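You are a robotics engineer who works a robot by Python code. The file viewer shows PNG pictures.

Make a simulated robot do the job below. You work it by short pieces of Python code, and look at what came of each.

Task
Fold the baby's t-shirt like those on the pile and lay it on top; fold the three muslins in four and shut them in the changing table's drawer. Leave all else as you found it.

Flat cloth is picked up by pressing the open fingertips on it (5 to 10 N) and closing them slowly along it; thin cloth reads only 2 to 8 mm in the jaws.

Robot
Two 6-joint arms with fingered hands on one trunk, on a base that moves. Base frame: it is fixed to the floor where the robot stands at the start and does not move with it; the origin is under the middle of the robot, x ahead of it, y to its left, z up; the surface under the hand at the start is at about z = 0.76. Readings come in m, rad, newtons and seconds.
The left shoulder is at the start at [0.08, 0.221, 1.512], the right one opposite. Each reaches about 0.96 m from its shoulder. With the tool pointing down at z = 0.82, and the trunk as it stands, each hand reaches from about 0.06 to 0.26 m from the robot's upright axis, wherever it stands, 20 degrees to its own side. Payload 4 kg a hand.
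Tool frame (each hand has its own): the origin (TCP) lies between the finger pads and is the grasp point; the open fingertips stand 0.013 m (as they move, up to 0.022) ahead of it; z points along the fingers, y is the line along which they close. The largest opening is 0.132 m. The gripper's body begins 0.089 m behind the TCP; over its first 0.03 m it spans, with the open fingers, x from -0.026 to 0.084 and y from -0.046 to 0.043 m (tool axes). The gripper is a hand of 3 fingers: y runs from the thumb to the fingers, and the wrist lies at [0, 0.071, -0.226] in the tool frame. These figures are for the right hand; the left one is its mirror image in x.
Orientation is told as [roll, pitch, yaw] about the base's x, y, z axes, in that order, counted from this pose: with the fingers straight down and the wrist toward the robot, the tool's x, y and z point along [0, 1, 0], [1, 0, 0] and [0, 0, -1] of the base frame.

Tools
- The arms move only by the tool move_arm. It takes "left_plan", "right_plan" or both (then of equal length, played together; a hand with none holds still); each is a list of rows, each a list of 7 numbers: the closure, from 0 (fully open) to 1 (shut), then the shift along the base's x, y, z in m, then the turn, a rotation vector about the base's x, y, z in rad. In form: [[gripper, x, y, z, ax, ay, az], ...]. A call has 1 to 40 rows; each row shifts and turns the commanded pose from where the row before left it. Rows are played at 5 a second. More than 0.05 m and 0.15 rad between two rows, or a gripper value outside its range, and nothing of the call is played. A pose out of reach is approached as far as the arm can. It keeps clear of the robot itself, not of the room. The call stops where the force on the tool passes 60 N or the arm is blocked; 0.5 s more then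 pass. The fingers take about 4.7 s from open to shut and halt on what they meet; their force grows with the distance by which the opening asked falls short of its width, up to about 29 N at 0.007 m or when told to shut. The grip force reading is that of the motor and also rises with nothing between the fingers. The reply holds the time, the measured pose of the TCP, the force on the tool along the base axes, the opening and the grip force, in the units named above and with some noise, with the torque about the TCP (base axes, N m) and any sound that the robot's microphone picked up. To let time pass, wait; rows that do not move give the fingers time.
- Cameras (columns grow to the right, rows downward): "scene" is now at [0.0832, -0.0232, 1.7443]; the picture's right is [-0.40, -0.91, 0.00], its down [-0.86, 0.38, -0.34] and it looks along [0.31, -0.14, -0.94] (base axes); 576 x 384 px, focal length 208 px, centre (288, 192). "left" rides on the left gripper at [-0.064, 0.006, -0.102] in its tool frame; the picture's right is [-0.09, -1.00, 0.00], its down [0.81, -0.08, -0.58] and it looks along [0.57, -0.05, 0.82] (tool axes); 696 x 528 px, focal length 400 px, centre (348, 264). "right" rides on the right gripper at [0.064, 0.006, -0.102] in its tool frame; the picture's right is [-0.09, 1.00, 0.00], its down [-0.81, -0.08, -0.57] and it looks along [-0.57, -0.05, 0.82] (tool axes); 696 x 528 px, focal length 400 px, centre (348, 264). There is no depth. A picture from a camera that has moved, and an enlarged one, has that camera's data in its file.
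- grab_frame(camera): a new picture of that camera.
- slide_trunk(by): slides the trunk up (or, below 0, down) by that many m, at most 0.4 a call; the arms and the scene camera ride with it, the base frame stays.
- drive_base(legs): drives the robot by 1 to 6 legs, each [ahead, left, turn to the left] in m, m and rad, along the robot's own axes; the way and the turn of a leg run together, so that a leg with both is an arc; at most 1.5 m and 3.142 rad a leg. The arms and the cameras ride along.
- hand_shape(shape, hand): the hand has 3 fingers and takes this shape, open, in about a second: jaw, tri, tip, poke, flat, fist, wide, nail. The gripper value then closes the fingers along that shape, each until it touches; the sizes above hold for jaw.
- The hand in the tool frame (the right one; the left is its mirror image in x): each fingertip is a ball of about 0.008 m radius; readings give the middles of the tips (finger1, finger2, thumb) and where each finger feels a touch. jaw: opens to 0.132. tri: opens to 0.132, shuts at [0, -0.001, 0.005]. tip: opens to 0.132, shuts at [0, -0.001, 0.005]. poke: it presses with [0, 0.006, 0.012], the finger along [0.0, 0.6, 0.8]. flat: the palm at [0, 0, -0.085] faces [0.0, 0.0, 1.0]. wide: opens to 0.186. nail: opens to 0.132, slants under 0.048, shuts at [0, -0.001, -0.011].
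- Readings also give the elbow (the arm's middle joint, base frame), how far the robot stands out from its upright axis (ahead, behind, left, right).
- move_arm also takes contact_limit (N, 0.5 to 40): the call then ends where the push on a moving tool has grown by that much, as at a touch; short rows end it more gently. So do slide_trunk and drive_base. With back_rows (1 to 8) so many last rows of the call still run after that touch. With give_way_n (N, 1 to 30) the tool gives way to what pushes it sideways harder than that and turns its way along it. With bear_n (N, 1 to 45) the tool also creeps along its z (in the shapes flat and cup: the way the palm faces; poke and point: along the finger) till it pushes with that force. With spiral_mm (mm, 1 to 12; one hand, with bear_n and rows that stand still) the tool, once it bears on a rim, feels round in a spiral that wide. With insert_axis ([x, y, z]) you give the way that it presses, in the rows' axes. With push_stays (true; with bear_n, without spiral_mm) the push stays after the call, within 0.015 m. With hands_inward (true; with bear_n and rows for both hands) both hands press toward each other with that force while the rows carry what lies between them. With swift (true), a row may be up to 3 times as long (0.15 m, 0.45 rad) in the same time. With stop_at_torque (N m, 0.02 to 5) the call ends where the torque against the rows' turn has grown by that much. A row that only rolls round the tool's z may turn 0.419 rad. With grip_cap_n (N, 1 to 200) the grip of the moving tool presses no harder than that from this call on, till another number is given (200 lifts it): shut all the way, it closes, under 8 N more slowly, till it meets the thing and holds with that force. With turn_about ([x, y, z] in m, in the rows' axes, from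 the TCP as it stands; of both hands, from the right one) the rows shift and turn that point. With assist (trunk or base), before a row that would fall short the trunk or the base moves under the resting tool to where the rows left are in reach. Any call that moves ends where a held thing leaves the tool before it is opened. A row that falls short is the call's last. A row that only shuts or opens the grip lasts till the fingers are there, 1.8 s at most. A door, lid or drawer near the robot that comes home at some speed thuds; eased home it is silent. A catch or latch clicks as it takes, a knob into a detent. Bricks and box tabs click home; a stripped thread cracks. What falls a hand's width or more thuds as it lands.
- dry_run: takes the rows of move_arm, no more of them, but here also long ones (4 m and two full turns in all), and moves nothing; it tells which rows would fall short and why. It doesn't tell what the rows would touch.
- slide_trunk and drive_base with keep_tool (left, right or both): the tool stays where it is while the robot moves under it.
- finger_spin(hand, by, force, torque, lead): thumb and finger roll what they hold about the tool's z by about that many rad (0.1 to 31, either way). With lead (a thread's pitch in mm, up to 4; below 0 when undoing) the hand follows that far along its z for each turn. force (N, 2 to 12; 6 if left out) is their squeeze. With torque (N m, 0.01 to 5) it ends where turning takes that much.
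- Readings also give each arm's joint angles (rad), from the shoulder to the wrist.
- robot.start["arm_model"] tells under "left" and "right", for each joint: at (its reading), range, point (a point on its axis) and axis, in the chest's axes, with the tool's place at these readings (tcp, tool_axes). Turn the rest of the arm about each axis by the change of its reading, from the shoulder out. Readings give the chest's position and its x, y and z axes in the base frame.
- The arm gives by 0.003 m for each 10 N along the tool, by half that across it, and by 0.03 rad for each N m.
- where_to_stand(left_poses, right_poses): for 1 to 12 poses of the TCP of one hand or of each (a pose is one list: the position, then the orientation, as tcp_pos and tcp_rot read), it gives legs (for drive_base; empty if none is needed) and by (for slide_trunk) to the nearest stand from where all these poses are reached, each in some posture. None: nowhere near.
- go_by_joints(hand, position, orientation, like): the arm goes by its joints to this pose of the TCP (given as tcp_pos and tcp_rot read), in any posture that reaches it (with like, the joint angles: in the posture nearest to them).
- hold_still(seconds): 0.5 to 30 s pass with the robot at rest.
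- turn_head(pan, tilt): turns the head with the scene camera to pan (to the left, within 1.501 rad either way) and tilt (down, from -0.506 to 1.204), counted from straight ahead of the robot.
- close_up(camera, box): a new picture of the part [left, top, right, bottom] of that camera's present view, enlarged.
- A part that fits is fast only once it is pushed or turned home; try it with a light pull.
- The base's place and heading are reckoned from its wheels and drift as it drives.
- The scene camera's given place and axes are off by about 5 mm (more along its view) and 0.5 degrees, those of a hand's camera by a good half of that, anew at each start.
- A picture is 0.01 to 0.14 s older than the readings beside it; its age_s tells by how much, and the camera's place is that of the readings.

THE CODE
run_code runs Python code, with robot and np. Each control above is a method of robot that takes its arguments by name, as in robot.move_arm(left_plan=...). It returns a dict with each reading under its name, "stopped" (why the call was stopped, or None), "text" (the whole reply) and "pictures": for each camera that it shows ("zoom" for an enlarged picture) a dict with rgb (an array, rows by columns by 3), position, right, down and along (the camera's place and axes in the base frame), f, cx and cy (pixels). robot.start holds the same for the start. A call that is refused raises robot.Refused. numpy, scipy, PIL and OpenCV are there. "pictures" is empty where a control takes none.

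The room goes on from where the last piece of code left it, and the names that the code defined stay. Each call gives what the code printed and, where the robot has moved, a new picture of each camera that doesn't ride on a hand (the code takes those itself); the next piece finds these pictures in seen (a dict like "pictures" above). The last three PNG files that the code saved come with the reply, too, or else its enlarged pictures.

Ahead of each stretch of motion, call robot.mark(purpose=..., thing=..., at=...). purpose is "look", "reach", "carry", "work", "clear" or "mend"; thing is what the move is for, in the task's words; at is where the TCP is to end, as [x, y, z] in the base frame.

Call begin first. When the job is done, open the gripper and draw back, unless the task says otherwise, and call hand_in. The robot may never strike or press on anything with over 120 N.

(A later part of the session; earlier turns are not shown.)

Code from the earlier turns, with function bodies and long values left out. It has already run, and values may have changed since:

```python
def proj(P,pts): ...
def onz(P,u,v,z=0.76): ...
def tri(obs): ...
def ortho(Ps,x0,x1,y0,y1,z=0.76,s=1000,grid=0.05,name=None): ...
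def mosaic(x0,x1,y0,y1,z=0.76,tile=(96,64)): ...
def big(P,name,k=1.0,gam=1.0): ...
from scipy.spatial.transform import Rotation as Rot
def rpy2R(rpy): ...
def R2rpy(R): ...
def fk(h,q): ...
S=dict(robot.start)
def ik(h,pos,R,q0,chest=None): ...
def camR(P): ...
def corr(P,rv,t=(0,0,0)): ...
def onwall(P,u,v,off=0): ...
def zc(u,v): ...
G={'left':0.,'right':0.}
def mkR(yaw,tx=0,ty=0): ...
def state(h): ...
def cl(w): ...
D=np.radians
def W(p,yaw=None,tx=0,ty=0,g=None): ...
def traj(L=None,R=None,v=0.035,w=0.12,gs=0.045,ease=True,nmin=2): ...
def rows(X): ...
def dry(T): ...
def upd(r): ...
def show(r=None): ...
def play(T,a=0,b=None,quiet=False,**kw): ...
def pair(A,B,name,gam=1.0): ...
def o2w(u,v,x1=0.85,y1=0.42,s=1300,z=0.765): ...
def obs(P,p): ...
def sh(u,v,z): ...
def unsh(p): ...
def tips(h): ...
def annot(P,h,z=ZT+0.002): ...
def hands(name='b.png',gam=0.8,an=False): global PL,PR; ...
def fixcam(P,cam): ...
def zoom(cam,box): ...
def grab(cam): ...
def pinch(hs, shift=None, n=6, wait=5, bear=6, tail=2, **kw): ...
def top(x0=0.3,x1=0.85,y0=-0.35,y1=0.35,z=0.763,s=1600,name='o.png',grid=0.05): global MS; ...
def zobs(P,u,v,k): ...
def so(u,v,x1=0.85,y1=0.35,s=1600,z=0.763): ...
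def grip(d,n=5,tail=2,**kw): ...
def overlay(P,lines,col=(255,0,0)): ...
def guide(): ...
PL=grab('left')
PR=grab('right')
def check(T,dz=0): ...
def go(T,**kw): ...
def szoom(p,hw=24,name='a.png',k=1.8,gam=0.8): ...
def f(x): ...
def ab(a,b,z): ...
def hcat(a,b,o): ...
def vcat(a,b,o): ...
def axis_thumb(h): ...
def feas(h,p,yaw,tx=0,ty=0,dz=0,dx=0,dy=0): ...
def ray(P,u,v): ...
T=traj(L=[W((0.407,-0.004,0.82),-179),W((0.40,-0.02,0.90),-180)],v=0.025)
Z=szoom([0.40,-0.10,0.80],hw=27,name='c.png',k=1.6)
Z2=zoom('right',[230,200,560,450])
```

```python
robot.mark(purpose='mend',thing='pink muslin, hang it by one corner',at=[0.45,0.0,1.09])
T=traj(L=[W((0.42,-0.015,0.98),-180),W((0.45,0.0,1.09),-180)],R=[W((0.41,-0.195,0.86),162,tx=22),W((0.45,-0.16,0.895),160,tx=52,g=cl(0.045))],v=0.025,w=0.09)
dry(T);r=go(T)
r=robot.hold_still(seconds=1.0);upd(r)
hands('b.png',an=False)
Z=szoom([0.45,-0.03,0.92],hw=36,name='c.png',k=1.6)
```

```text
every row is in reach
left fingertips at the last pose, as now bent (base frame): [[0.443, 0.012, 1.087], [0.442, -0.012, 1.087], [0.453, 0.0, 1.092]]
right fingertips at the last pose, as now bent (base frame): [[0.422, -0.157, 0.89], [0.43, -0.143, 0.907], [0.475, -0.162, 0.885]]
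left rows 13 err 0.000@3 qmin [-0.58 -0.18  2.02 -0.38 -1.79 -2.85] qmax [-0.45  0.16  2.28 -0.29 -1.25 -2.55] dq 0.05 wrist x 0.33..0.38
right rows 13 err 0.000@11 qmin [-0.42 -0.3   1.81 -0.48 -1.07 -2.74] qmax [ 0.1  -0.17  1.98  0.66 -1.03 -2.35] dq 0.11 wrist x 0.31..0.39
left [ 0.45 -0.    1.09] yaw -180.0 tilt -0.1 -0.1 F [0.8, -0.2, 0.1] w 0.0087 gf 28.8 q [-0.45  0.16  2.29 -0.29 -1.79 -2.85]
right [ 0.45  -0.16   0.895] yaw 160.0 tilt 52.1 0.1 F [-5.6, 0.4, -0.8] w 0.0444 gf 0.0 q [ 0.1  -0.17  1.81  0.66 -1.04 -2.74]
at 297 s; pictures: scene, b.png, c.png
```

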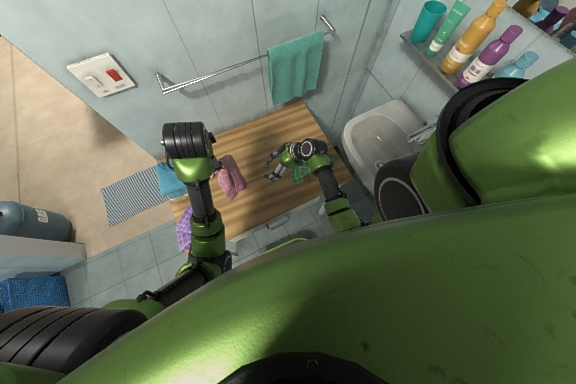

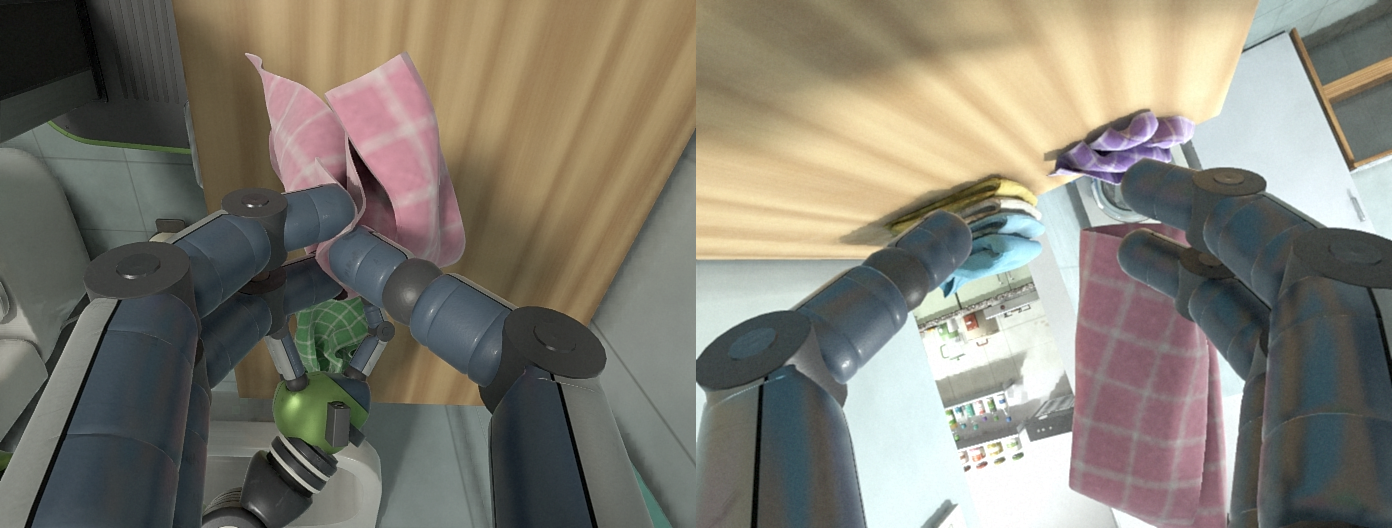

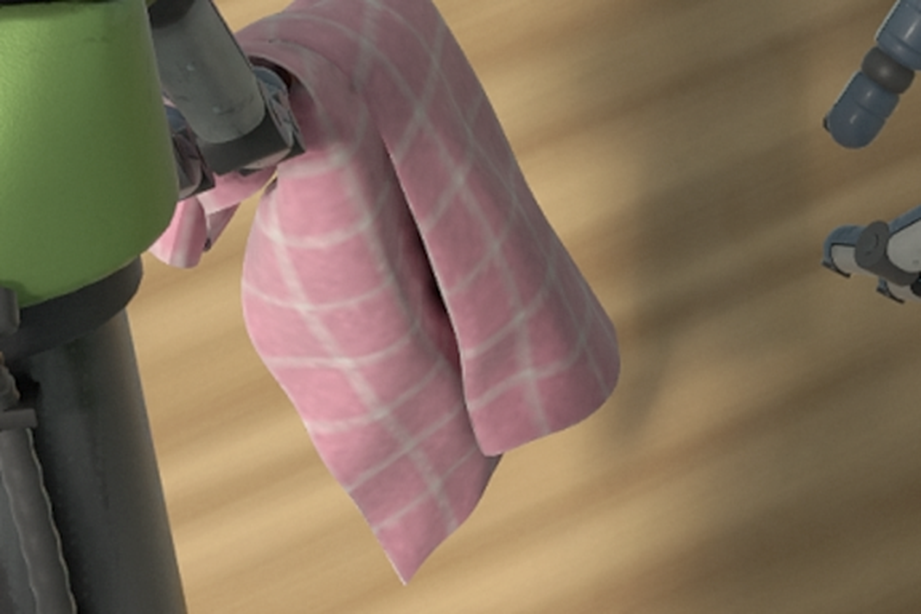

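```python
Z1=zoom('left',[220,30,500,330]);big(Z1,'a.png',1.4,0.8)
Z2=zoom('right',[340,200,580,528]);big(Z2,'d.png',1.4,0.8)
Z=szoom([0.46,0.0,1.06],hw=24,name='c.png',k=1.6)
print(r['text'])
```

```text
clock: 295.9
left_tcp_pos: [0.4503, 0.0001, 1.0901]
left_tcp_rot: [0.002, 0.002, 3.142]
left_force: [0.6, -0.4, 0.6]
left_mean force: [0.56, -0.23, 0.22]
left_ft_torque: [0.07, 0.11, 0.02]
left_width: 0.0087
left_grip_force: 28.6
left_shape: jaw
left_fingertips: [[-0.0119, 0.0068, 0.0028], [0.0116, 0.009, 0.0029], [0.0001, -0.0036, -0.0017]]
left_joint angles: [-0.447, 0.155, 0.0, 2.293, -0.291, -1.789, -2.85]
left_elbow: [0.155, 0.109, 1.077]
right_tcp_pos: [0.45, -0.1602, 0.8948]
right_tcp_rot: [-0.88, -0.276, 2.922]
right_force: [-5.7, 0.4, -0.7]
right_mean force: [-5.63, 0.35, -0.69]
right_ft_torque: [-0.04, -0.65, -0.69]
right_width: 0.0444
right_grip_force: 0.0
right_shape: jaw
right_fingertips: [[0.0124, 0.0305, 0.0057], [-0.0121, 0.0301, 0.0062], [-0.0001, -0.0305, 0.0039]]
right_joint angles: [0.096, -0.169, 0.0, 1.813, 0.658, -1.042, -2.742]
right_elbow: [0.041, -0.288, 1.066]
trunk travel left (down, up): [-0.694, 0.146]
robot x, y, heading: [-0.0097, -0.0695, -0.005]
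stands out: [0.53, 0.29, 0.32, 0.32]
chest position: [-0.0109, -0.0698, 1.4417]
chest axes: [[1.0, -0.006, -0.0008], [0.006, 1.0, 0.0002], [0.0008, -0.0002, 1.0]]
head pan, tilt: [-0.415, 1.223]
at 297 s; pictures: a.png, d.png, c.png
```

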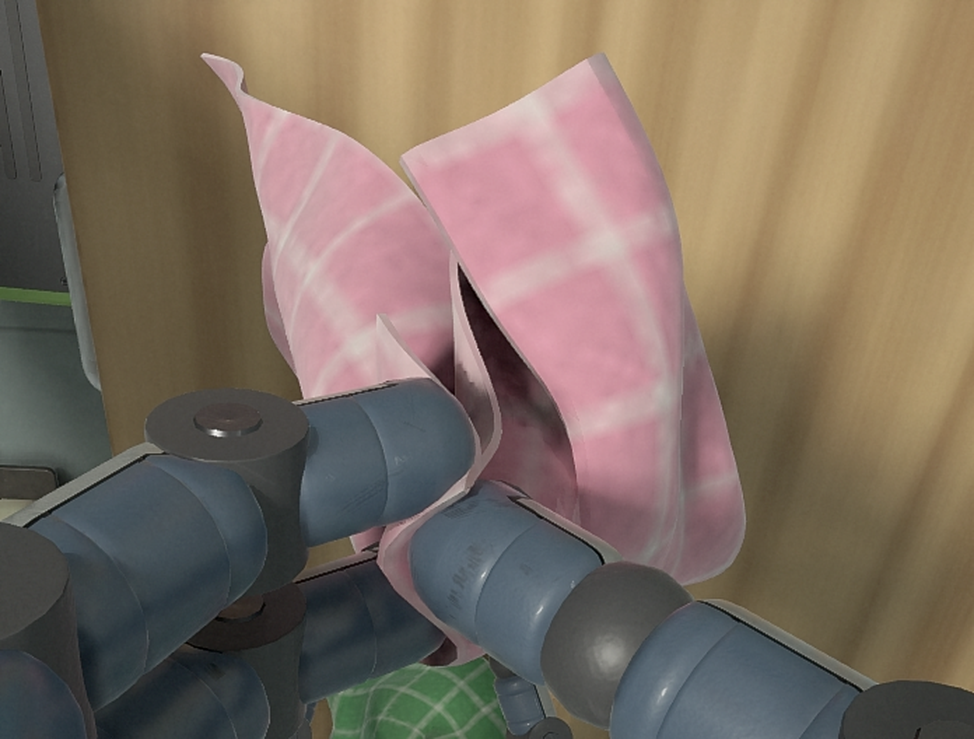

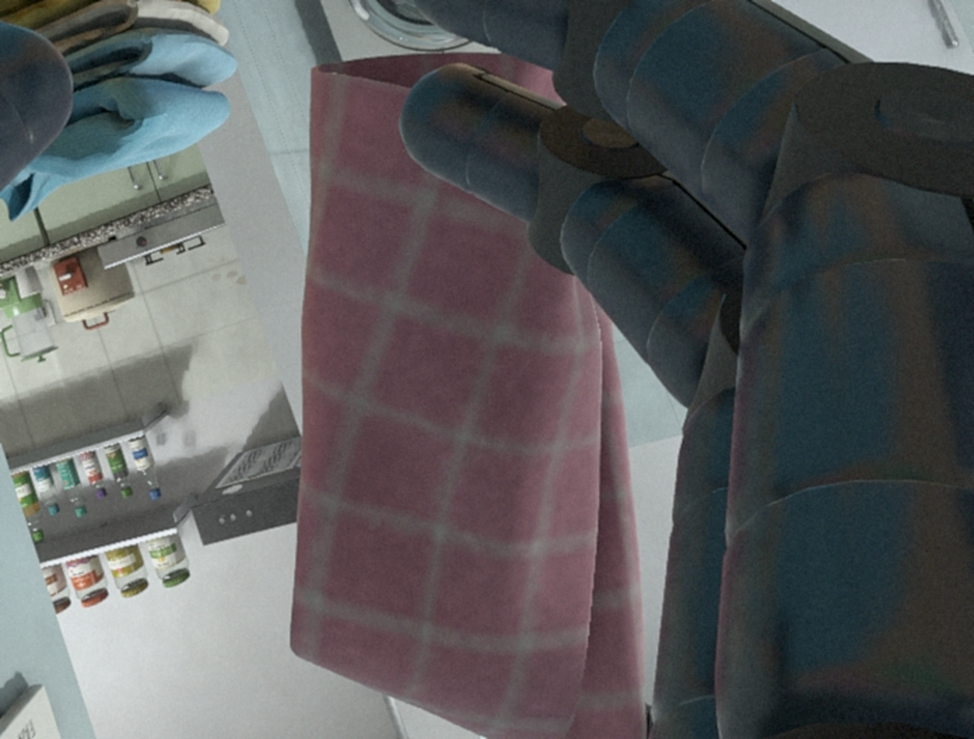

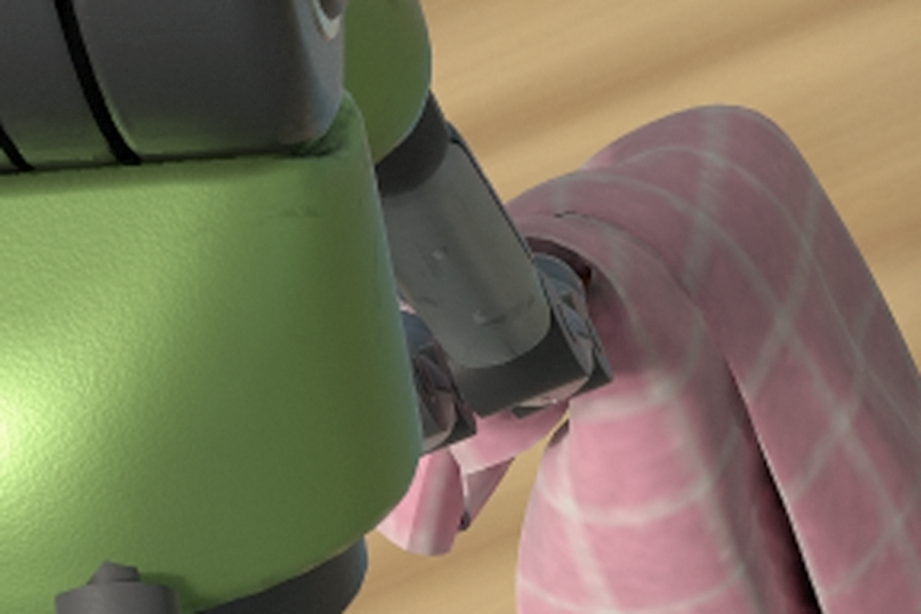

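```python
Zs=szoom([0.45,-0.03,0.92],hw=36,name=None)
B,e=tri([zobs(Zs,405,583,1.6),zobs(Z1,202,55,1.4)]);print(B.round(3),e)
print(proj(PR,B)[0])
F,e=tri([(PR,1082-696,230),zobs(Zs,618,375,1.6)]);print('fold?',F.round(3),e)
def epi(P,u,v,Q,zs):
    return [(z,onz(P,u,v,z).round(3).tolist(),proj(Q,onz(P,u,v,z))[0].round(0).tolist()) for z in zs]
for nm,(u,v) in {'edge1':(372,527),'edge2':(345,487),'edge3':(310,430),'redge1':(458,527),'redge2':(498,457)}.items():
    P_,u_,v_=zobs(Zs,u,v,1.6);print(nm)
    for x in epi(P_,u_,v_,Z1,(0.87,0.89,0.91,0.93,0.95)): print('  ',x[1],(np.array(x[2])*1.4).round(0))
```

```text
[0.381 0.021 0.899] [np.float64(0.0022323685910858315), np.float64(0.0022323685910858432)]
[509.499 224.376]
fold? [ 0.442 -0.064  0.878] [np.float64(0.010809912943213535), np.float64(0.010809912943213559)]
edge1
   [0.416, 0.027, 0.87] [350.  38.]
   [0.408, 0.024, 0.89] [311.  56.]
   [0.399, 0.021, 0.91] [267.  77.]
   [0.39, 0.018, 0.93] [218. 101.]
   [0.382, 0.015, 0.95] [164. 127.]
edge2
   [0.433, 0.03, 0.87] [407.  29.]
   [0.424, 0.027, 0.89] [370.  48.]
   [0.415, 0.024, 0.91] [329.  69.]
   [0.406, 0.021, 0.93] [281.  91.]
   [0.397, 0.018, 0.95] [228. 118.]
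edge3
   [0.456, 0.035, 0.87] [490.  20.]
   [0.446, 0.031, 0.89] [455.  38.]
   [0.437, 0.028, 0.91] [416.  59.]
   [0.427, 0.025, 0.93] [372.  81.]
   [0.418, 0.022, 0.95] [323. 108.]
redge1
   [0.405, 0.001, 0.87] [309. 127.]
   [0.397, -0.001, 0.89] [272. 148.]
   [0.388, -0.003, 0.91] [230. 171.]
   [0.38, -0.006, 0.93] [182. 196.]
   [0.372, -0.008, 0.95] [129. 225.]
redge2
   [0.423, -0.018, 0.87] [365. 200.]
   [0.414, -0.02, 0.89] [330. 221.]
   [0.405, -0.022, 0.91] [291. 245.]
   [0.396, -0.024, 0.93] [248. 273.]
   [0.387, -0.025, 0.95] [199. 302.]
at 297 s; pictures: 674_zoom.png
```

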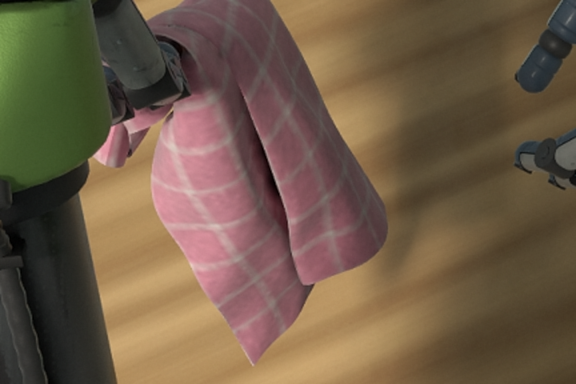

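```python
def ori(zd,thumb,ref=150):
    zd=np.array(zd,float);zd/=np.linalg.norm(zd);a=np.cross([0,0,-1],zd);s=np.linalg.norm(a);ang=np.arctan2(s,-zd[2])
    rv=a/s*ang if s>1e-6 else np.zeros(3)
    t=np.array(thumb,float);t-=zd*(t@zd);y=Rot.from_rotvec(-rv).apply(-t)
    yaw=np.degrees(np.arctan2(y[1],y[0]));yaw=(yaw-ref+180)%360-180+ref
    return float(yaw),float(np.degrees(rv[0])),float(np.degrees(rv[1]))
e1=np.array([0.5,0,0.87]);e2=np.array([0.65,-0.7,-0.3]);n=-np.cross(e1,e2);n/=np.linalg.norm(n)
for rot in (70,80,90,100):
    Rz=Rot.from_rotvec([0,0,D(rot)])
    for hp in ((0.45,0.0,1.09),(0.48,-0.02,1.07)):
        Bp=np.array(hp)+Rz.apply(B-state('left')[:3])
        o=ori(Rz.apply(e2-0.1*e1),Rz.apply(n))
        print(rot,hp,'L %.3f %s'%feas('left',hp,-180+rot),Bp.round(3),np.round(o),'R %.3f %s'%feas('right',Bp,*o))
```

```text
70 (0.45, 0.0, 1.09) L 0.072 [-0.51  0.19  2.09 -0.86 -2.01 -1.97] [ 0.407 -0.058  0.899] [133.  24. -63.] R 0.000 [-1.09 -0.32  1.67 -1.54 -1.36 -0.33]
70 (0.48, -0.02, 1.07) L 0.056 [-0.52  0.28  1.92 -0.84 -2.01 -1.9 ] [ 0.437 -0.078  0.879] [133.  24. -63.] R 0.000 [-0.95 -0.3   1.59 -1.6  -1.21 -0.27]
80 (0.45, 0.0, 1.09) L 0.098 [-0.49  0.17  2.07 -0.86 -2.01 -1.83] [ 0.418 -0.064  0.899] [143.  34. -58.] R 0.000 [-0.92 -0.39  1.72 -1.63 -1.02 -0.31]
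80 (0.48, -0.02, 1.07) L 0.084 [-0.5   0.27  1.9  -0.84 -2.01 -1.76] [ 0.448 -0.084  0.879] [143.  34. -58.] R 0.000 [-0.76 -0.36  1.64 -1.73 -0.87 -0.22]
90 (0.45, 0.0, 1.09) L 0.125 [-0.46  0.15  2.05 -0.84 -2.01 -1.68] [ 0.43  -0.069  0.899] [153.  44. -51.] R 0.000 [-0.7  -0.42  1.74 -1.79 -0.64 -0.22]
90 (0.48, -0.02, 1.07) L 0.111 [-0.47  0.25  1.87 -0.81 -2.01 -1.62] [ 0.46  -0.089  0.879] [153.  44. -51.] R 0.000 [-0.54 -0.37  1.64 -1.98 -0.51 -0.05]
100 (0.45, 0.0, 1.09) L 0.152 [-0.42  0.12  2.05 -0.79 -2.01 -1.52] [ 0.442 -0.072  0.899] [163.  52. -43.] R 0.000 [-0.46 -0.41  1.73  0.9   0.27 -2.98]
100 (0.48, -0.02, 1.07) L 0.139 [-0.45  0.23  1.86 -0.77 -2.01 -1.45] [ 0.472 -0.092  0.879] [163.  52. -43.] R 0.000 [-0.33 -0.34  1.62  0.34  0.23 -2.44]
at 297 s; pictures: none, as the robot has not moved
```

```python
for dz in (0.0,0.13):
 for rot in (60,75,90):
    Rz=Rot.from_rotvec([0,0,D(rot)])
    for hp in ((0.45,-0.04,1.04),(0.53,-0.04,1.04)):
        Bp=np.array(hp)+Rz.apply(B-state('left')[:3])
        o=ori(Rz.apply(e2-0.2*e1),Rz.apply(n))
        print(dz,rot,hp,'L %.3f %s'%feas('left',hp,-180+rot,dz=dz),Bp.round(3),np.round(o),'R %.3f %s'%feas('right',Bp,*o,dz=dz))
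for x,z in ((0.32,1.0),(0.50,0.84),(0.40,0.785)):
    print(' ',x,z,'L %.3f %s'%feas('left',(x,-0.02,z),-180,dz=0.13),'R %.3f %s'%feas('right',(x,-0.215,z),165,dz=0.13))
```

```text
0.0 60 (0.45, -0.04, 1.04) L 0.030 [-0.61  0.21  1.97 -0.81 -2.01 -1.94] [ 0.398 -0.09   0.849] [121.   9. -61.] R 0.000 [-1.13 -0.25  1.51 -1.43 -1.58 -0.31]
0.0 60 (0.53, -0.04, 1.04) L 0.000 [-0.53  0.42  1.72 -0.79 -2.   -1.95] [ 0.478 -0.09   0.849] [121.   9. -61.] R 0.000 [-0.89 -0.14  1.42 -1.49 -1.35 -0.34]
0.0 75 (0.45, -0.04, 1.04) L 0.070 [-0.58  0.19  1.92 -0.81 -2.01 -1.73] [ 0.412 -0.101  0.849] [136.  24. -57.] R 0.000 [-0.93 -0.38  1.61 -1.57 -1.13 -0.3 ]
0.0 75 (0.53, -0.04, 1.04) L 0.039 [-0.51  0.42  1.64 -0.8  -2.01 -1.74] [ 0.492 -0.101  0.849] [136.  24. -57.] R 0.000 [-0.68 -0.24  1.51 -1.63 -0.9  -0.34]
0.0 90 (0.45, -0.04, 1.04) L 0.111 [-0.53  0.17  1.89 -0.76 -2.01 -1.5 ] [ 0.43  -0.109  0.849] [151.  38. -49.] R 0.000 [-0.58 -0.43  1.64 -1.88 -0.57 -0.16]
0.0 90 (0.53, -0.04, 1.04) L 0.081 [-0.48  0.43  1.57 -0.76 -2.01 -1.52] [ 0.51  -0.109  0.849] [151.  38. -49.] R 0.000 [-0.41 -0.25  1.52 -1.95 -0.4  -0.15]
0.13 60 (0.45, -0.04, 1.04) L 0.000 [-0.62  0.14  1.72 -0.73 -1.86 -1.68] [ 0.398 -0.09   0.849] [121.   9. -61.] R 0.000 [-1.13  0.01  0.78 -1.44 -1.51  0.16]
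0.13 60 (0.53, -0.04, 1.04) L 0.000 [-0.53  0.32  1.47 -0.71 -1.75 -1.71] [ 0.478 -0.09   0.849] [121.   9. -61.] R 0.000 [-0.89  0.17  0.57 -1.62 -1.34  0.21]
0.13 75 (0.45, -0.04, 1.04) L 0.000 [-0.61  0.19  1.66 -0.73 -2.01 -1.48] [ 0.412 -0.101  0.849] [136.  24. -57.] R 0.000 [-0.93 -0.13  0.94  1.38  1.18 -2.98]
0.13 75 (0.53, -0.04, 1.04) L 0.000 [-0.52  0.37  1.4  -0.71 -1.89 -1.49] [ 0.492 -0.101  0.849] [136.  24. -57.] R 0.000 [-0.68  0.02  0.77  1.17  1.01 -2.91]
0.13 90 (0.45, -0.04, 1.04) L 0.039 [-0.57  0.19  1.59 -0.66 -2.01 -1.25] [ 0.43  -0.109  0.849] [151.  38. -49.] R 0.000 [-0.58 -0.19  0.99  0.81  0.79 -2.73]
0.13 90 (0.53, -0.04, 1.04) L 0.006 [-0.51  0.42  1.31 -0.67 -2.01 -1.27] [ 0.51  -0.109  0.849] [151.  38. -49.] R 0.000 [-0.41  0.    0.79  0.59  0.72 -2.6 ]
  0.32 1.0 L 0.000 [-0.75 -0.35  2.09 -0.49 -1.23 -2.34] R 0.000 [-0.47 -0.47  2.17 -0.48 -1.18 -2.35]
  0.5 0.84 L 0.000 [-0.44  0.13  1.14 -0.46 -0.67 -2.42] R 0.000 [-0.26  0.06  1.22 -0.5  -0.71 -2.34]
  0.4 0.785 L 0.000 [-0.58 -0.04  1.16 -0.66 -0.61 -2.11] R 0.000 [-0.35 -0.12  1.24 -0.67 -0.62 -2.08]
at 297 s; pictures: none, as the robot has not moved
```

```python
Rz=Rot.from_rotvec([0,0,D(60)]);hp=np.array([0.545,-0.06,1.05])
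Bp=hp+Rz.apply(B-state('left')[:3]);zd=Rz.apply(e2-0.2*e1);zd/=np.linalg.norm(zd);o=ori(zd,Rz.apply(n))
pre=Bp-0.065*zd;print(Bp.round(3),pre.round(3),o)
robot.mark(purpose='reach',thing='pink muslin, second corner',at=pre.tolist())
T=traj(L=[W(hp,-120,ty=-2)],R=[W(pre,o[0],o[1],o[2],g=cl(0.05))],v=0.02,w=0.085)
dry(T);r=go(T)
r=robot.hold_still(seconds=0.8);upd(r)
hands('b.png')
Zs=szoom(Bp+[0.01,0,0.03],hw=30,name='c.png',k=1.6)
```

```text
[ 0.493 -0.11   0.859] [ 0.436 -0.118  0.89 ] (121.45254417419363, 8.79248813014629, -61.33998295153374)
every row is in reach
left fingertips at the last pose, as now bent (base frame): [[0.531, -0.06, 1.046], [0.551, -0.073, 1.047], [0.546, -0.057, 1.052]]
right fingertips at the last pose, as now bent (base frame): [[0.426, -0.096, 0.867], [0.436, -0.085, 0.886], [0.448, -0.144, 0.898]]
left rows 20 err 0.000@17 qmin [-0.56  0.16  1.67 -0.8  -1.99 -2.85] qmax [-0.45  0.47  2.29 -0.29 -1.79 -1.92] dq 0.05 wrist x 0.38..0.50
right rows 20 err 0.000@4 qmin [-0.95 -0.41  1.68 -1.46 -1.41 -2.74] qmax [ 0.1  -0.16  2.    0.66 -0.68 -0.44] dq 0.20 wrist x 0.22..0.39
left [ 0.545 -0.06   1.05 ] yaw -120.1 tilt 0.2 -1.7 F [0.5, 0.5, 0.5] w 0.0084 gf 28.8 q [-0.56  0.46  1.67 -0.8  -1.99 -1.92]
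right [ 0.435 -0.118  0.889] yaw 121.2 tilt 8.5 -61.3 F [-1.9, -2.8, 1.2] w 0.0496 gf 0.1 q [-0.96 -0.3   1.68 -1.46 -1.43 -0.44]
at 303 s; pictures: scene, b.png, c.png
```

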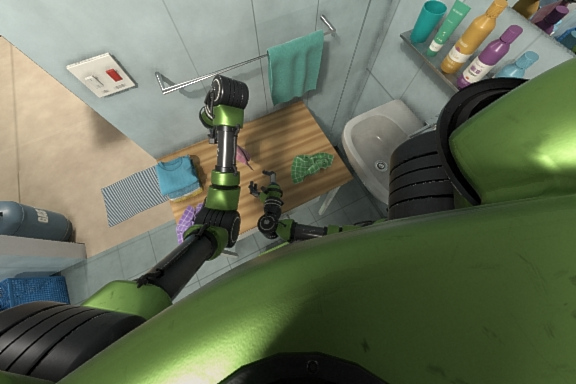

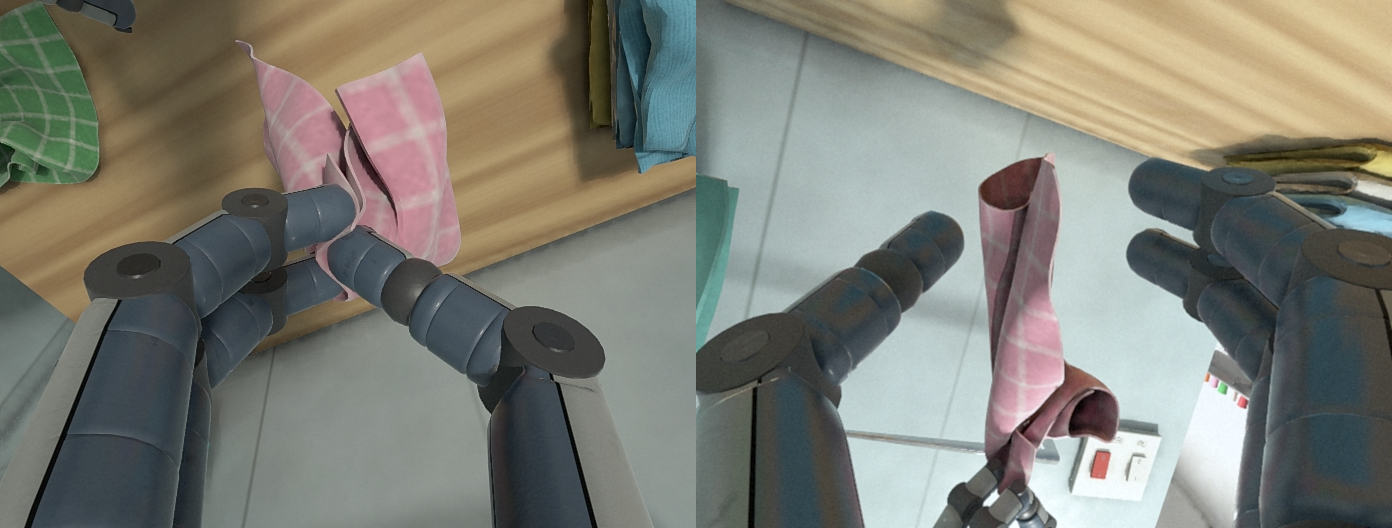

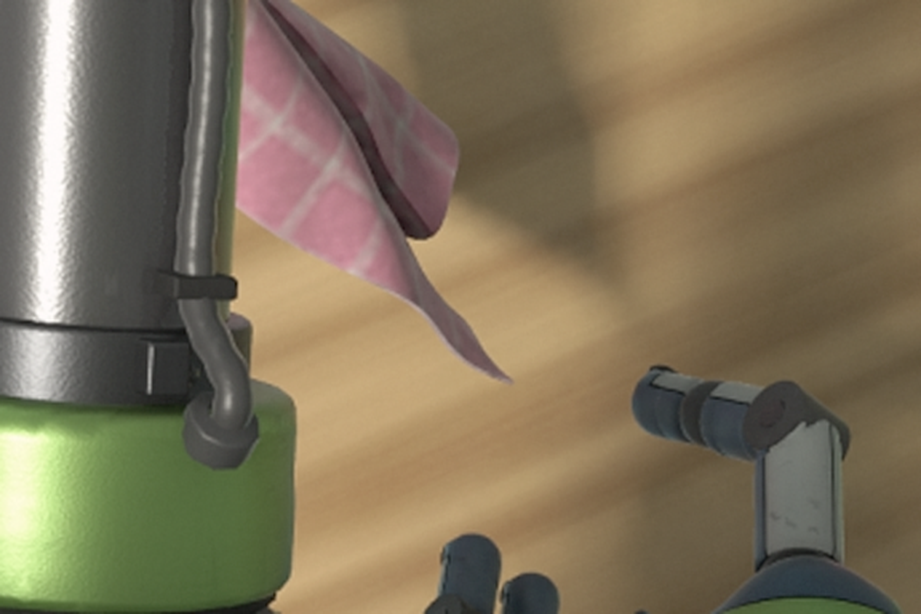

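```python
B2,e=tri([(PR,1051-696,153),(PL,236,41),zobs(Zs,513,382,1.6)]);print(B2.round(4),np.round(e,4))
E1=Rz.apply(e1);E1/=np.linalg.norm(E1);Rr=mkR(*state('right')[3:6]);print('tool axes',Rr.T.round(2),'E1',E1.round(2))
tgt=B2+0.014*Rr[:,2]-0.019*Rr[:,0]
print(tgt.round(4),proj(PR,tgt)[0],(np.array(proj(Zs,tgt)[0])*1.6))
assert max(e)<0.006 and np.linalg.norm(B2-Bp)<0.03
robot.mark(purpose='reach',thing='pink muslin, second corner',at=tgt.tolist())
mid=tgt-0.03*Rr[:,2]
T=traj(R=[W(mid,o[0],o[1],o[2],g=cl(0.045)),W(tgt,o[0],o[1],o[2],g=cl(0.03))],v=0.018)
r=go(T)
hands('b.png')
```

```text
[ 0.49  -0.112  0.858] [0.003 0.003 0.005]
tool axes [[-0.38 -0.45 -0.81]
 [-0.31  0.88 -0.35]
 [ 0.87  0.12 -0.47]] E1 [0.25 0.43 0.87]
[ 0.51  -0.102  0.866] [351.544 182.891] [443.762 342.639]
right rows 8 err 0.000@8 qmin [-0.95 -0.29  1.45 -1.5  -1.42 -0.45] qmax [-0.79 -0.12  1.68 -1.46 -1.26 -0.41] dq 0.04 wrist x 0.22..0.29
left [ 0.545 -0.06   1.05 ] yaw -120.1 tilt 0.1 -1.6 F [0.6, 0.6, 0.5] w 0.0084 gf 29.2 q [-0.56  0.46  1.67 -0.8  -1.99 -1.92]
right [ 0.509 -0.102  0.866] yaw 121.2 tilt 8.5 -61.2 F [-2.8, -2.4, 1.2] w 0.029 gf 0.1 q [-0.79 -0.12  1.46 -1.5  -1.26 -0.41]
at 305 s; pictures: scene, b.png
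```

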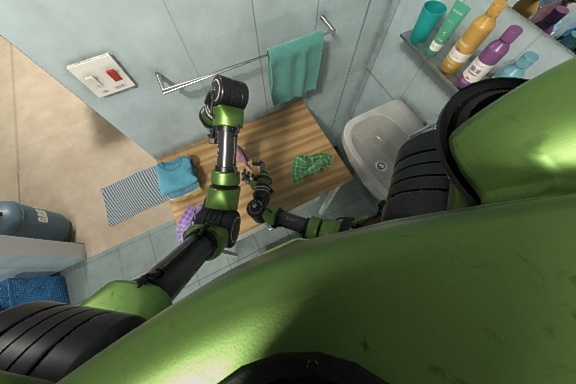

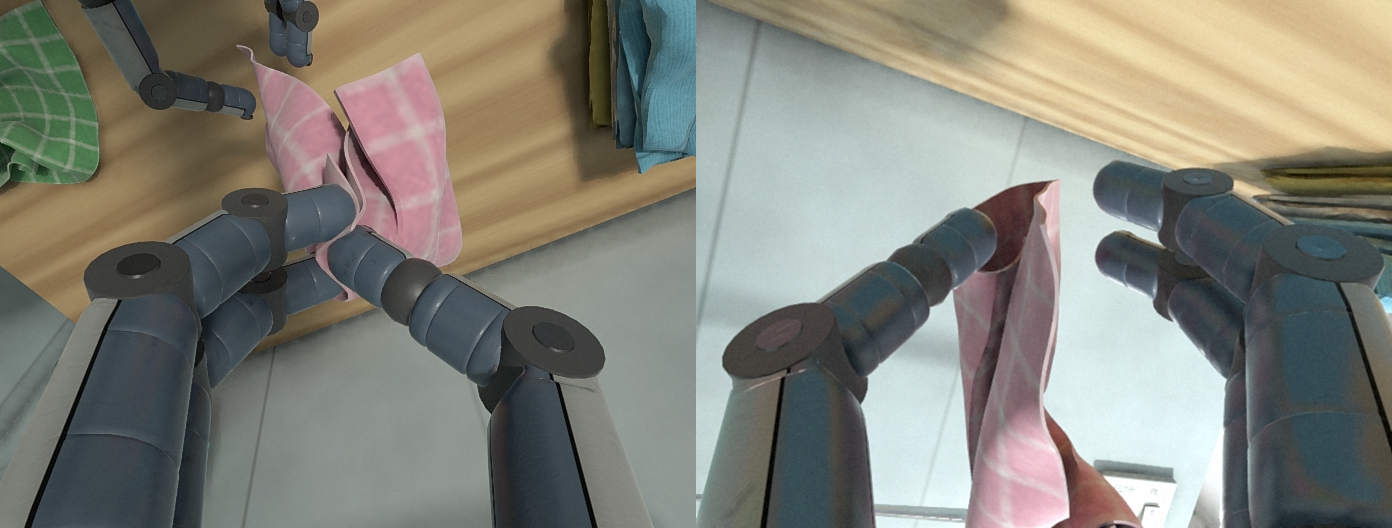

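```python
robot.mark(purpose='work',thing='pink muslin, take the second corner and spread it',at=[0.40,-0.205,1.05])
r=robot.move_arm(right_plan=[[0.9,*map(float,0.003*Rr[:,2]),0,0,0],[1,0,0,0,0,0,0],[1,0,0,0,0,0,0],[1,0,0,0,0,0,0]]);G['right']=1.0;upd(r);show(r)
if S['right_width']>0.002:
    Lw=[W((0.52,-0.04,1.055),-137,ty=-1),W((0.47,-0.02,1.045),-160),W((0.40,-0.015,1.03),-180)]
    Rw=[W((0.487,-0.155,0.915),135,8,-42),W((0.455,-0.195,0.985),152,4,-20),W((0.402,-0.203,1.05),168)]
    T=traj(L=Lw,R=Rw,v=0.025,w=0.09)
    print(np.linalg.norm(T['left'][:,:3]-T['right'][:,:3],axis=1).round(3))
    dry(T);r=go(T)
hands('b.png')
Zs=szoom([0.41,-0.11,0.92],hw=48,name='c.png',k=1.8)
```

```text
left [ 0.545 -0.06   1.049] yaw -120.1 tilt 0.1 -1.6 F [0.5, 0.2, 0.1] w 0.0084 gf 28.8 q [-0.56  0.46  1.67 -0.8  -1.99 -1.92]
right [ 0.511 -0.102  0.865] yaw 121.2 tilt 8.5 -61.2 F [-2.5, -1.9, 1.6] w 0.0 gf 29.2 q [-0.79 -0.12  1.45 -1.5  -1.26 -0.4 ]
at 308 s; pictures: scene, b.png, c.png
```

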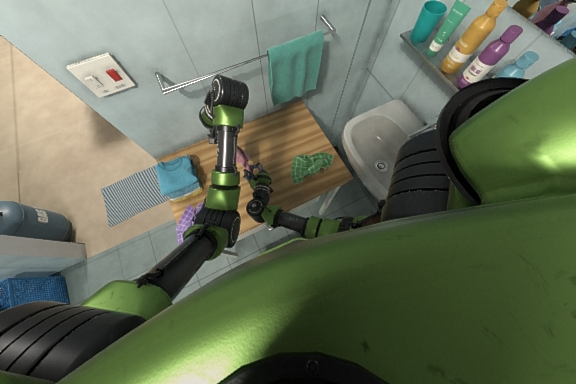

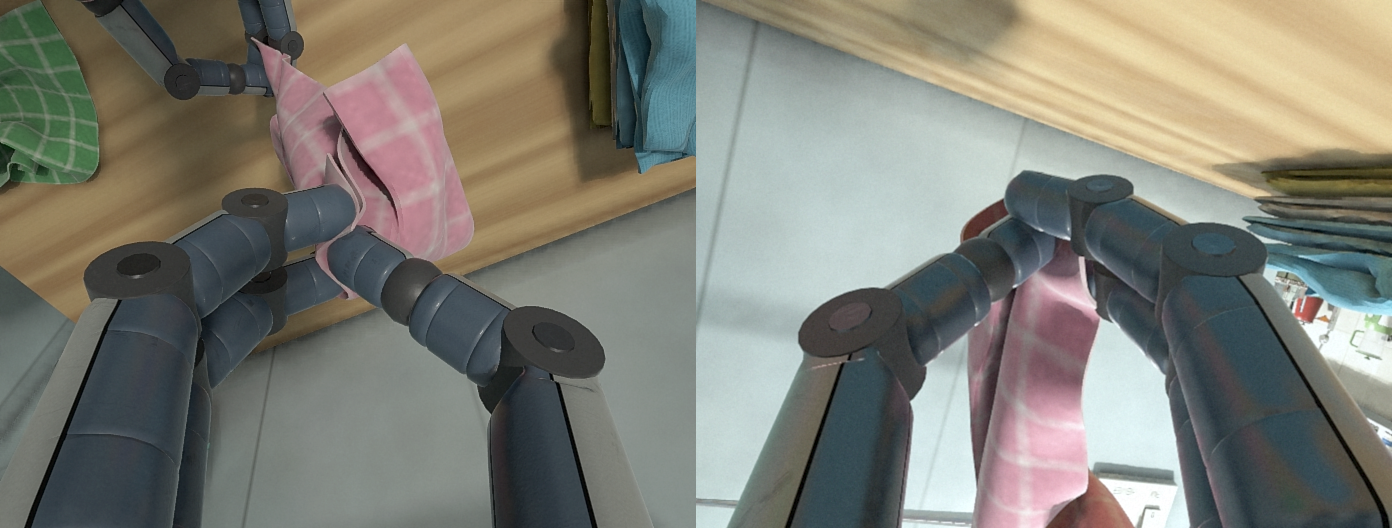

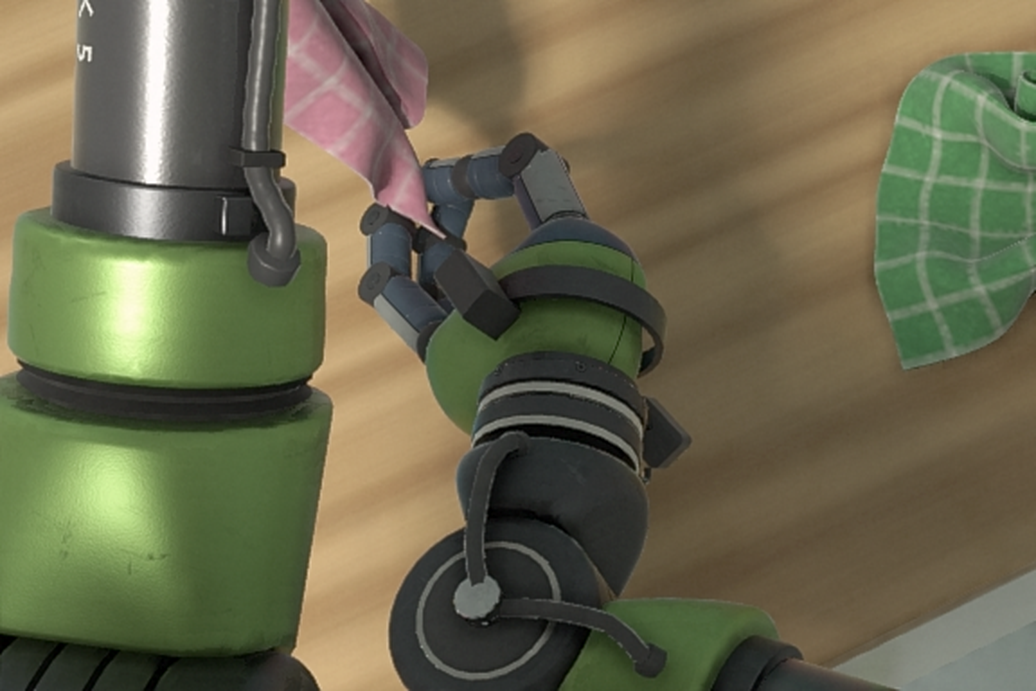

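```python
print(r['text'])
Z1=zoom('left',[190,10,350,131]);Z2=zoom('right',[260,140,460,292]);pair(Z1,Z2,'a.png',0.7)
Zs=szoom(state('right')[:3],hw=14,name='c.png',k=1.6)
```

```text
clock: 307.7
left_tcp_pos: [0.545, -0.0599, 1.0493]
left_tcp_rot: [0.023, 0.016, -2.096]
left_force: [0.5, 0.2, 0.1]
left_mean force: [0.41, 0.3, 0.07]
left_ft_torque: [-0.03, 0.12, 0.0]
left_width: 0.0084
left_grip_force: 28.8
left_shape: jaw
left_fingertips: [[-0.0119, 0.0068, 0.0028], [0.0118, 0.0076, 0.0033], [0.0004, -0.0017, -0.0014]]
left_joint angles: [-0.555, 0.464, 0.0, 1.67, -0.801, -1.991, -1.922]
left_elbow: [0.24, 0.043, 1.123]
right_tcp_pos: [0.5115, -0.102, 0.8645]
right_tcp_rot: [-1.042, 0.356, 1.909]
right_force: [-2.5, -1.9, 1.6]
right_mean force: [-2.53, -1.96, 1.45]
right_ft_torque: [0.09, -0.03, 0.28]
right_width: 0.0
right_grip_force: 29.2
right_shape: jaw
right_fingertips: [[0.0123, -0.0019, 0.0039], [-0.0116, 0.0035, 0.0046], [0.0001, -0.0042, 0.0027]]
right_joint angles: [-0.789, -0.115, 0.0, 1.447, -1.501, -1.262, -0.405]
right_elbow: [0.063, -0.295, 1.065]
right joints allow a turn about the tool's z of: [4.363, -1.396]
trunk travel left (down, up): [-0.694, 0.146]
robot x, y, heading: [-0.0097, -0.0695, -0.005]
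stands out: [0.59, 0.29, 0.32, 0.32]
chest position: [-0.0106, -0.0698, 1.4417]
chest axes: [[1.0, -0.006, -0.001], [0.006, 1.0, 0.0002], [0.001, -0.0002, 1.0]]
head pan, tilt: [-0.415, 1.223]
at 308 s; pictures: a.png, c.png
```

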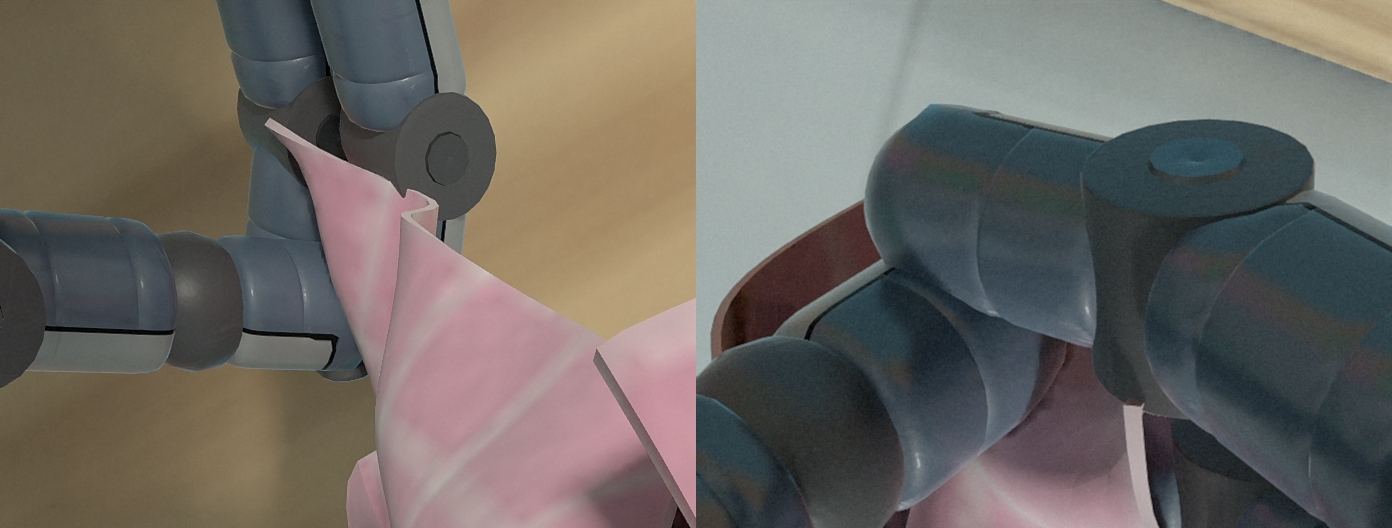

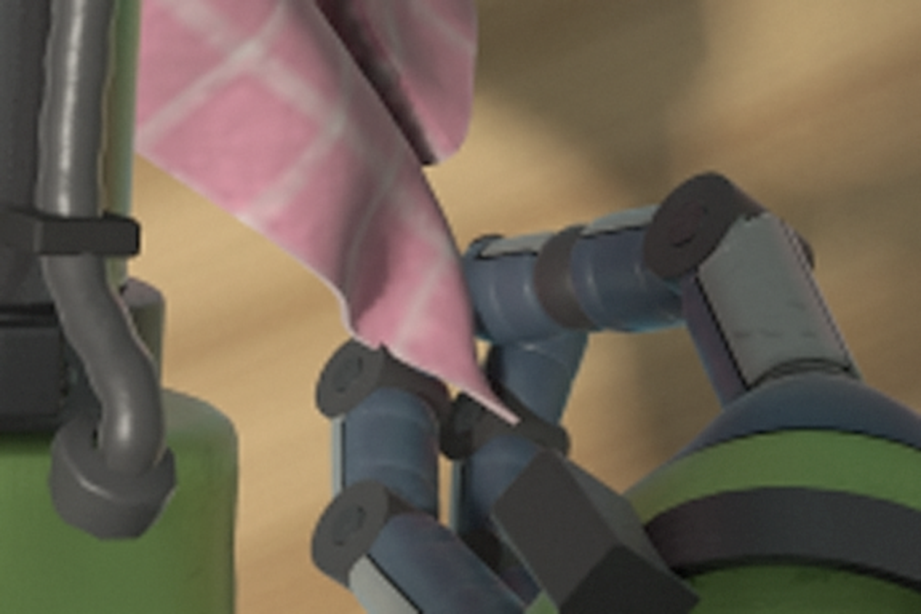

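```python
tgt2=state('right')[:3]-0.014*Rr[:,0]+0.002*Rr[:,2]
robot.mark(purpose='mend',thing='pink muslin, second corner',at=tgt2.tolist())
T=traj(R=[W(state('right')[:3],o[0],o[1],o[2],g=cl(0.02)),W(tgt2,o[0],o[1],o[2],g=cl(0.03))],v=0.01,gs=0.04)
r=go(T)
hands('b.png')
Zs=szoom(state('right')[:3],hw=14,name='c.png',k=1.6)
```

```text
right rows 8 err 0.000@6 qmin [-0.78 -0.12  1.44 -1.5  -1.26 -0.43] qmax [-0.78 -0.1   1.46 -1.49 -1.25 -0.4 ] dq 0.02 wrist x 0.29..0.30
left [ 0.545 -0.06   1.049] yaw -120.1 tilt 0.1 -1.6 F [0.3, 0.2, 0.3] w 0.0084 gf 28.5 q [-0.56  0.46  1.67 -0.8  -1.99 -1.92]
right [ 0.519 -0.096  0.875] yaw 121.6 tilt 9.2 -61.6 F [-2.6, -2.3, 0.9] w 0.0296 gf 0.1 q [-0.78 -0.1   1.46 -1.5  -1.25 -0.42]
at 311 s; pictures: scene, b.png, c.png
```

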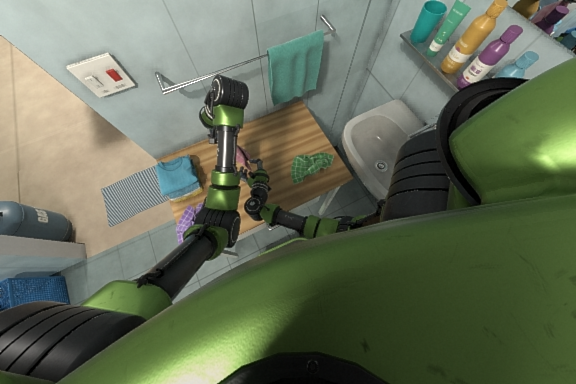

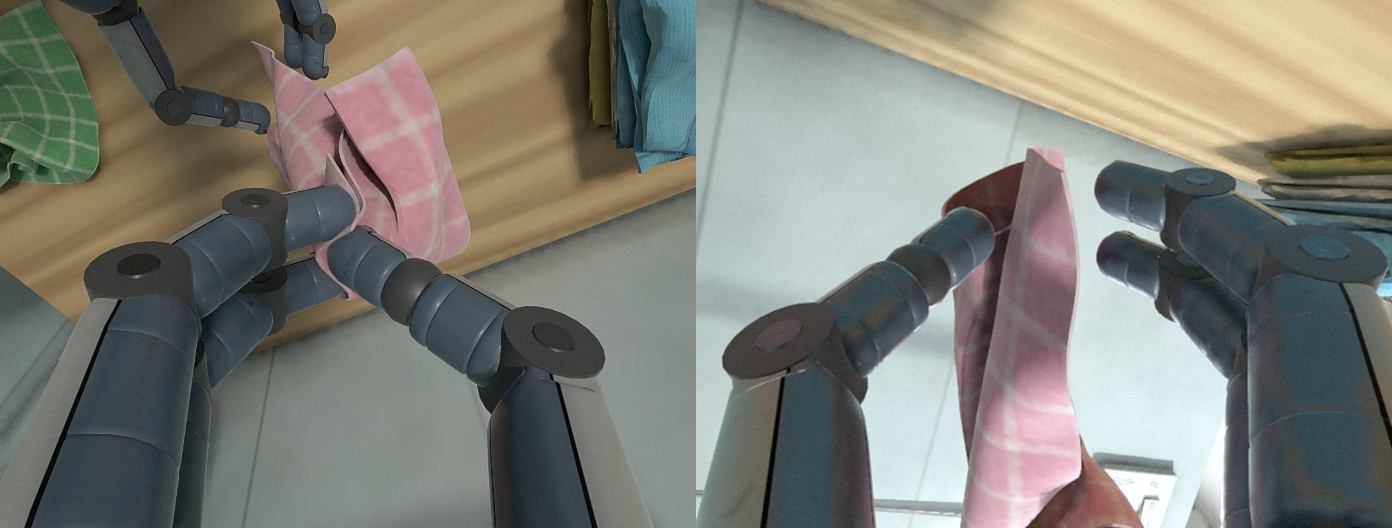

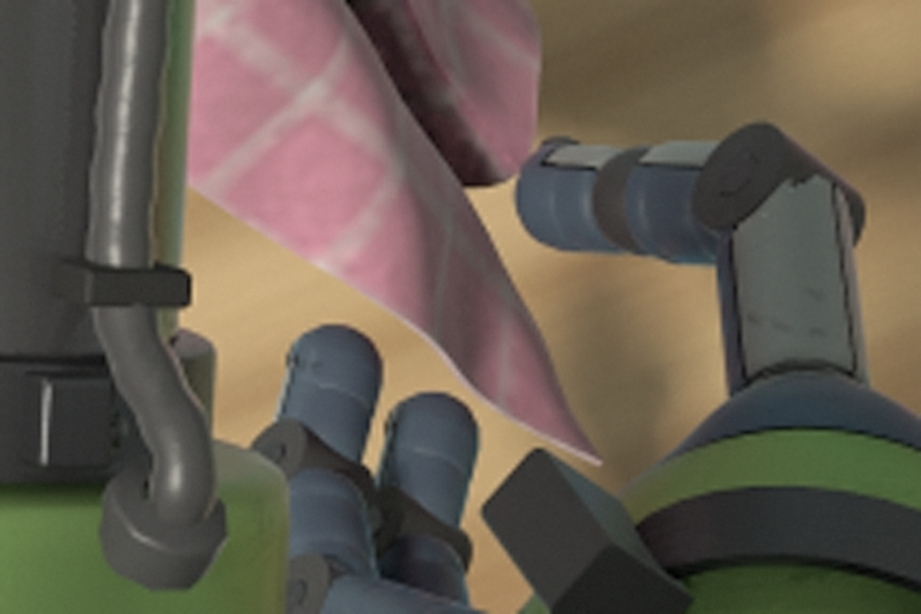

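```python
def intool(h,p): s=state(h);return (np.array(p)-s[:3])@mkR(*s[3:6])
B3,e=tri([(PR,1066-696,170),(PL,252,42),zobs(Zs,601,464,1.6)]);print(B3.round(4),np.round(e,4),intool('right',B3).round(3))
p,e=tri([(PR,1078-696,235),zobs(Zs,465,385,1.6)]);print('edge AB',np.round(e,4),intool('right',p).round(3))
p,e=tri([(PR,1027-696,150),zobs(Zs,490,245,1.6)]);print('edge BC',np.round(e,4),intool('right',p).round(3))
for t in tips('right'): print(proj(Zs,t)[0]*1.6,proj(PL,t)[0])
Z2=zoom('right',[260,120,460,272]);Z1=zoom('left',[200,20,380,157]);pair(Z1,Z2,'a.png',0.7)
```

```text
[ 0.493 -0.104  0.858] [0.    0.002 0.003] [ 0.027  0.006 -0.016]
edge AB [0. 0.] [ 0.003  0.008 -0.006]
edge BC [0.001 0.001] [ 0.015 -0.006  0.036]
[424.034 442.77 ] [296.935  56.262]
[319.398 375.494] [317.028  66.758]
[559.249 204.197] [258.266 118.062]
at 311 s; pictures: a.png
```

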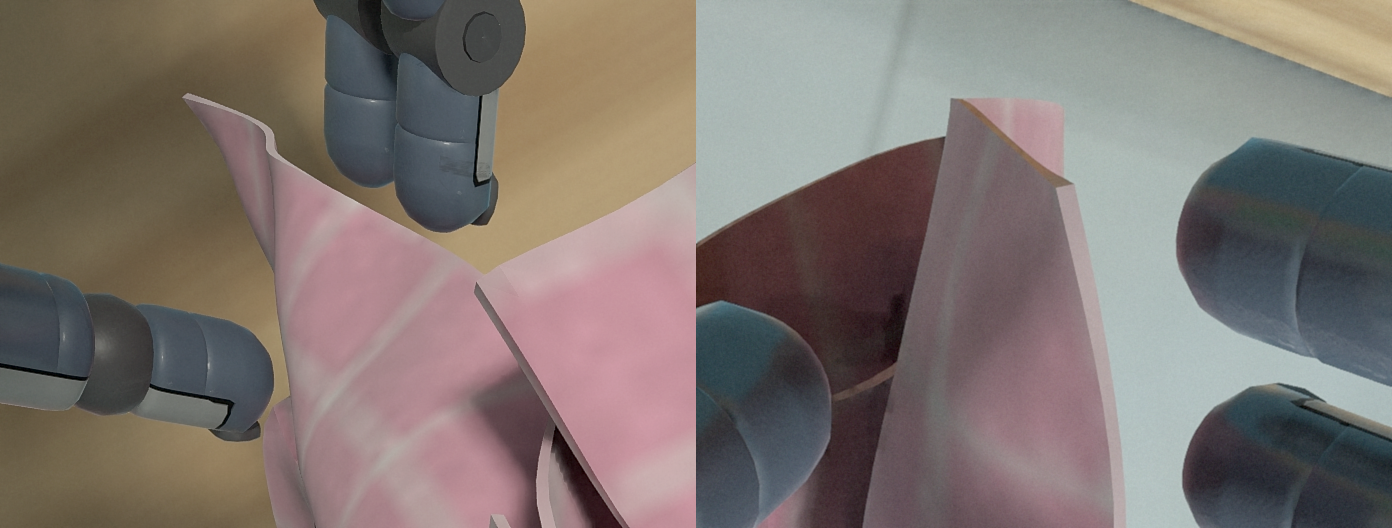

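```python
robot.mark(purpose='work',thing='pink muslin, take the second corner',at=(state('right')[:3]+0.008*Rr[:,2]).tolist())
d=0.008*Rr[:,2]+0.003*Rr[:,1]
r=robot.move_arm(right_plan=[[0.8,*map(float,d*0.6),0,0,0],[0.86,*map(float,d*0.4),0,0,0],[1,0,0,0,0,0,0],[1,0,0,0,0,0,0],[1,0,0,0,0,0,0]]);G['right']=1.0;upd(r);show(r);print(S['right_fingertips'])
hands('b.png')
Z1=zoom('left',[190,10,370,147]);Z2=zoom('right',[260,140,460,292]);pair(Z1,Z2,'a.png',0.7)
```

```text
left [ 0.545 -0.06   1.049] yaw -120.1 tilt 0.1 -1.6 F [0.7, 0.5, 0.1] w 0.0084 gf 29.4 q [-0.56  0.46  1.67 -0.8  -1.99 -1.92]
right [ 0.525 -0.092  0.87 ] yaw 121.6 tilt 9.2 -61.6 F [-2.5, -2.6, 1.5] w 0.0 gf 28.9 q [-0.78 -0.08  1.42 -1.51 -1.24 -0.41]
[[0.0121, 0.0034, 0.0052], [-0.0124, 0.0044, 0.0045], [-0.0002, -0.0052, 0.0042]]
at 314 s; pictures: scene, b.png, a.png
```

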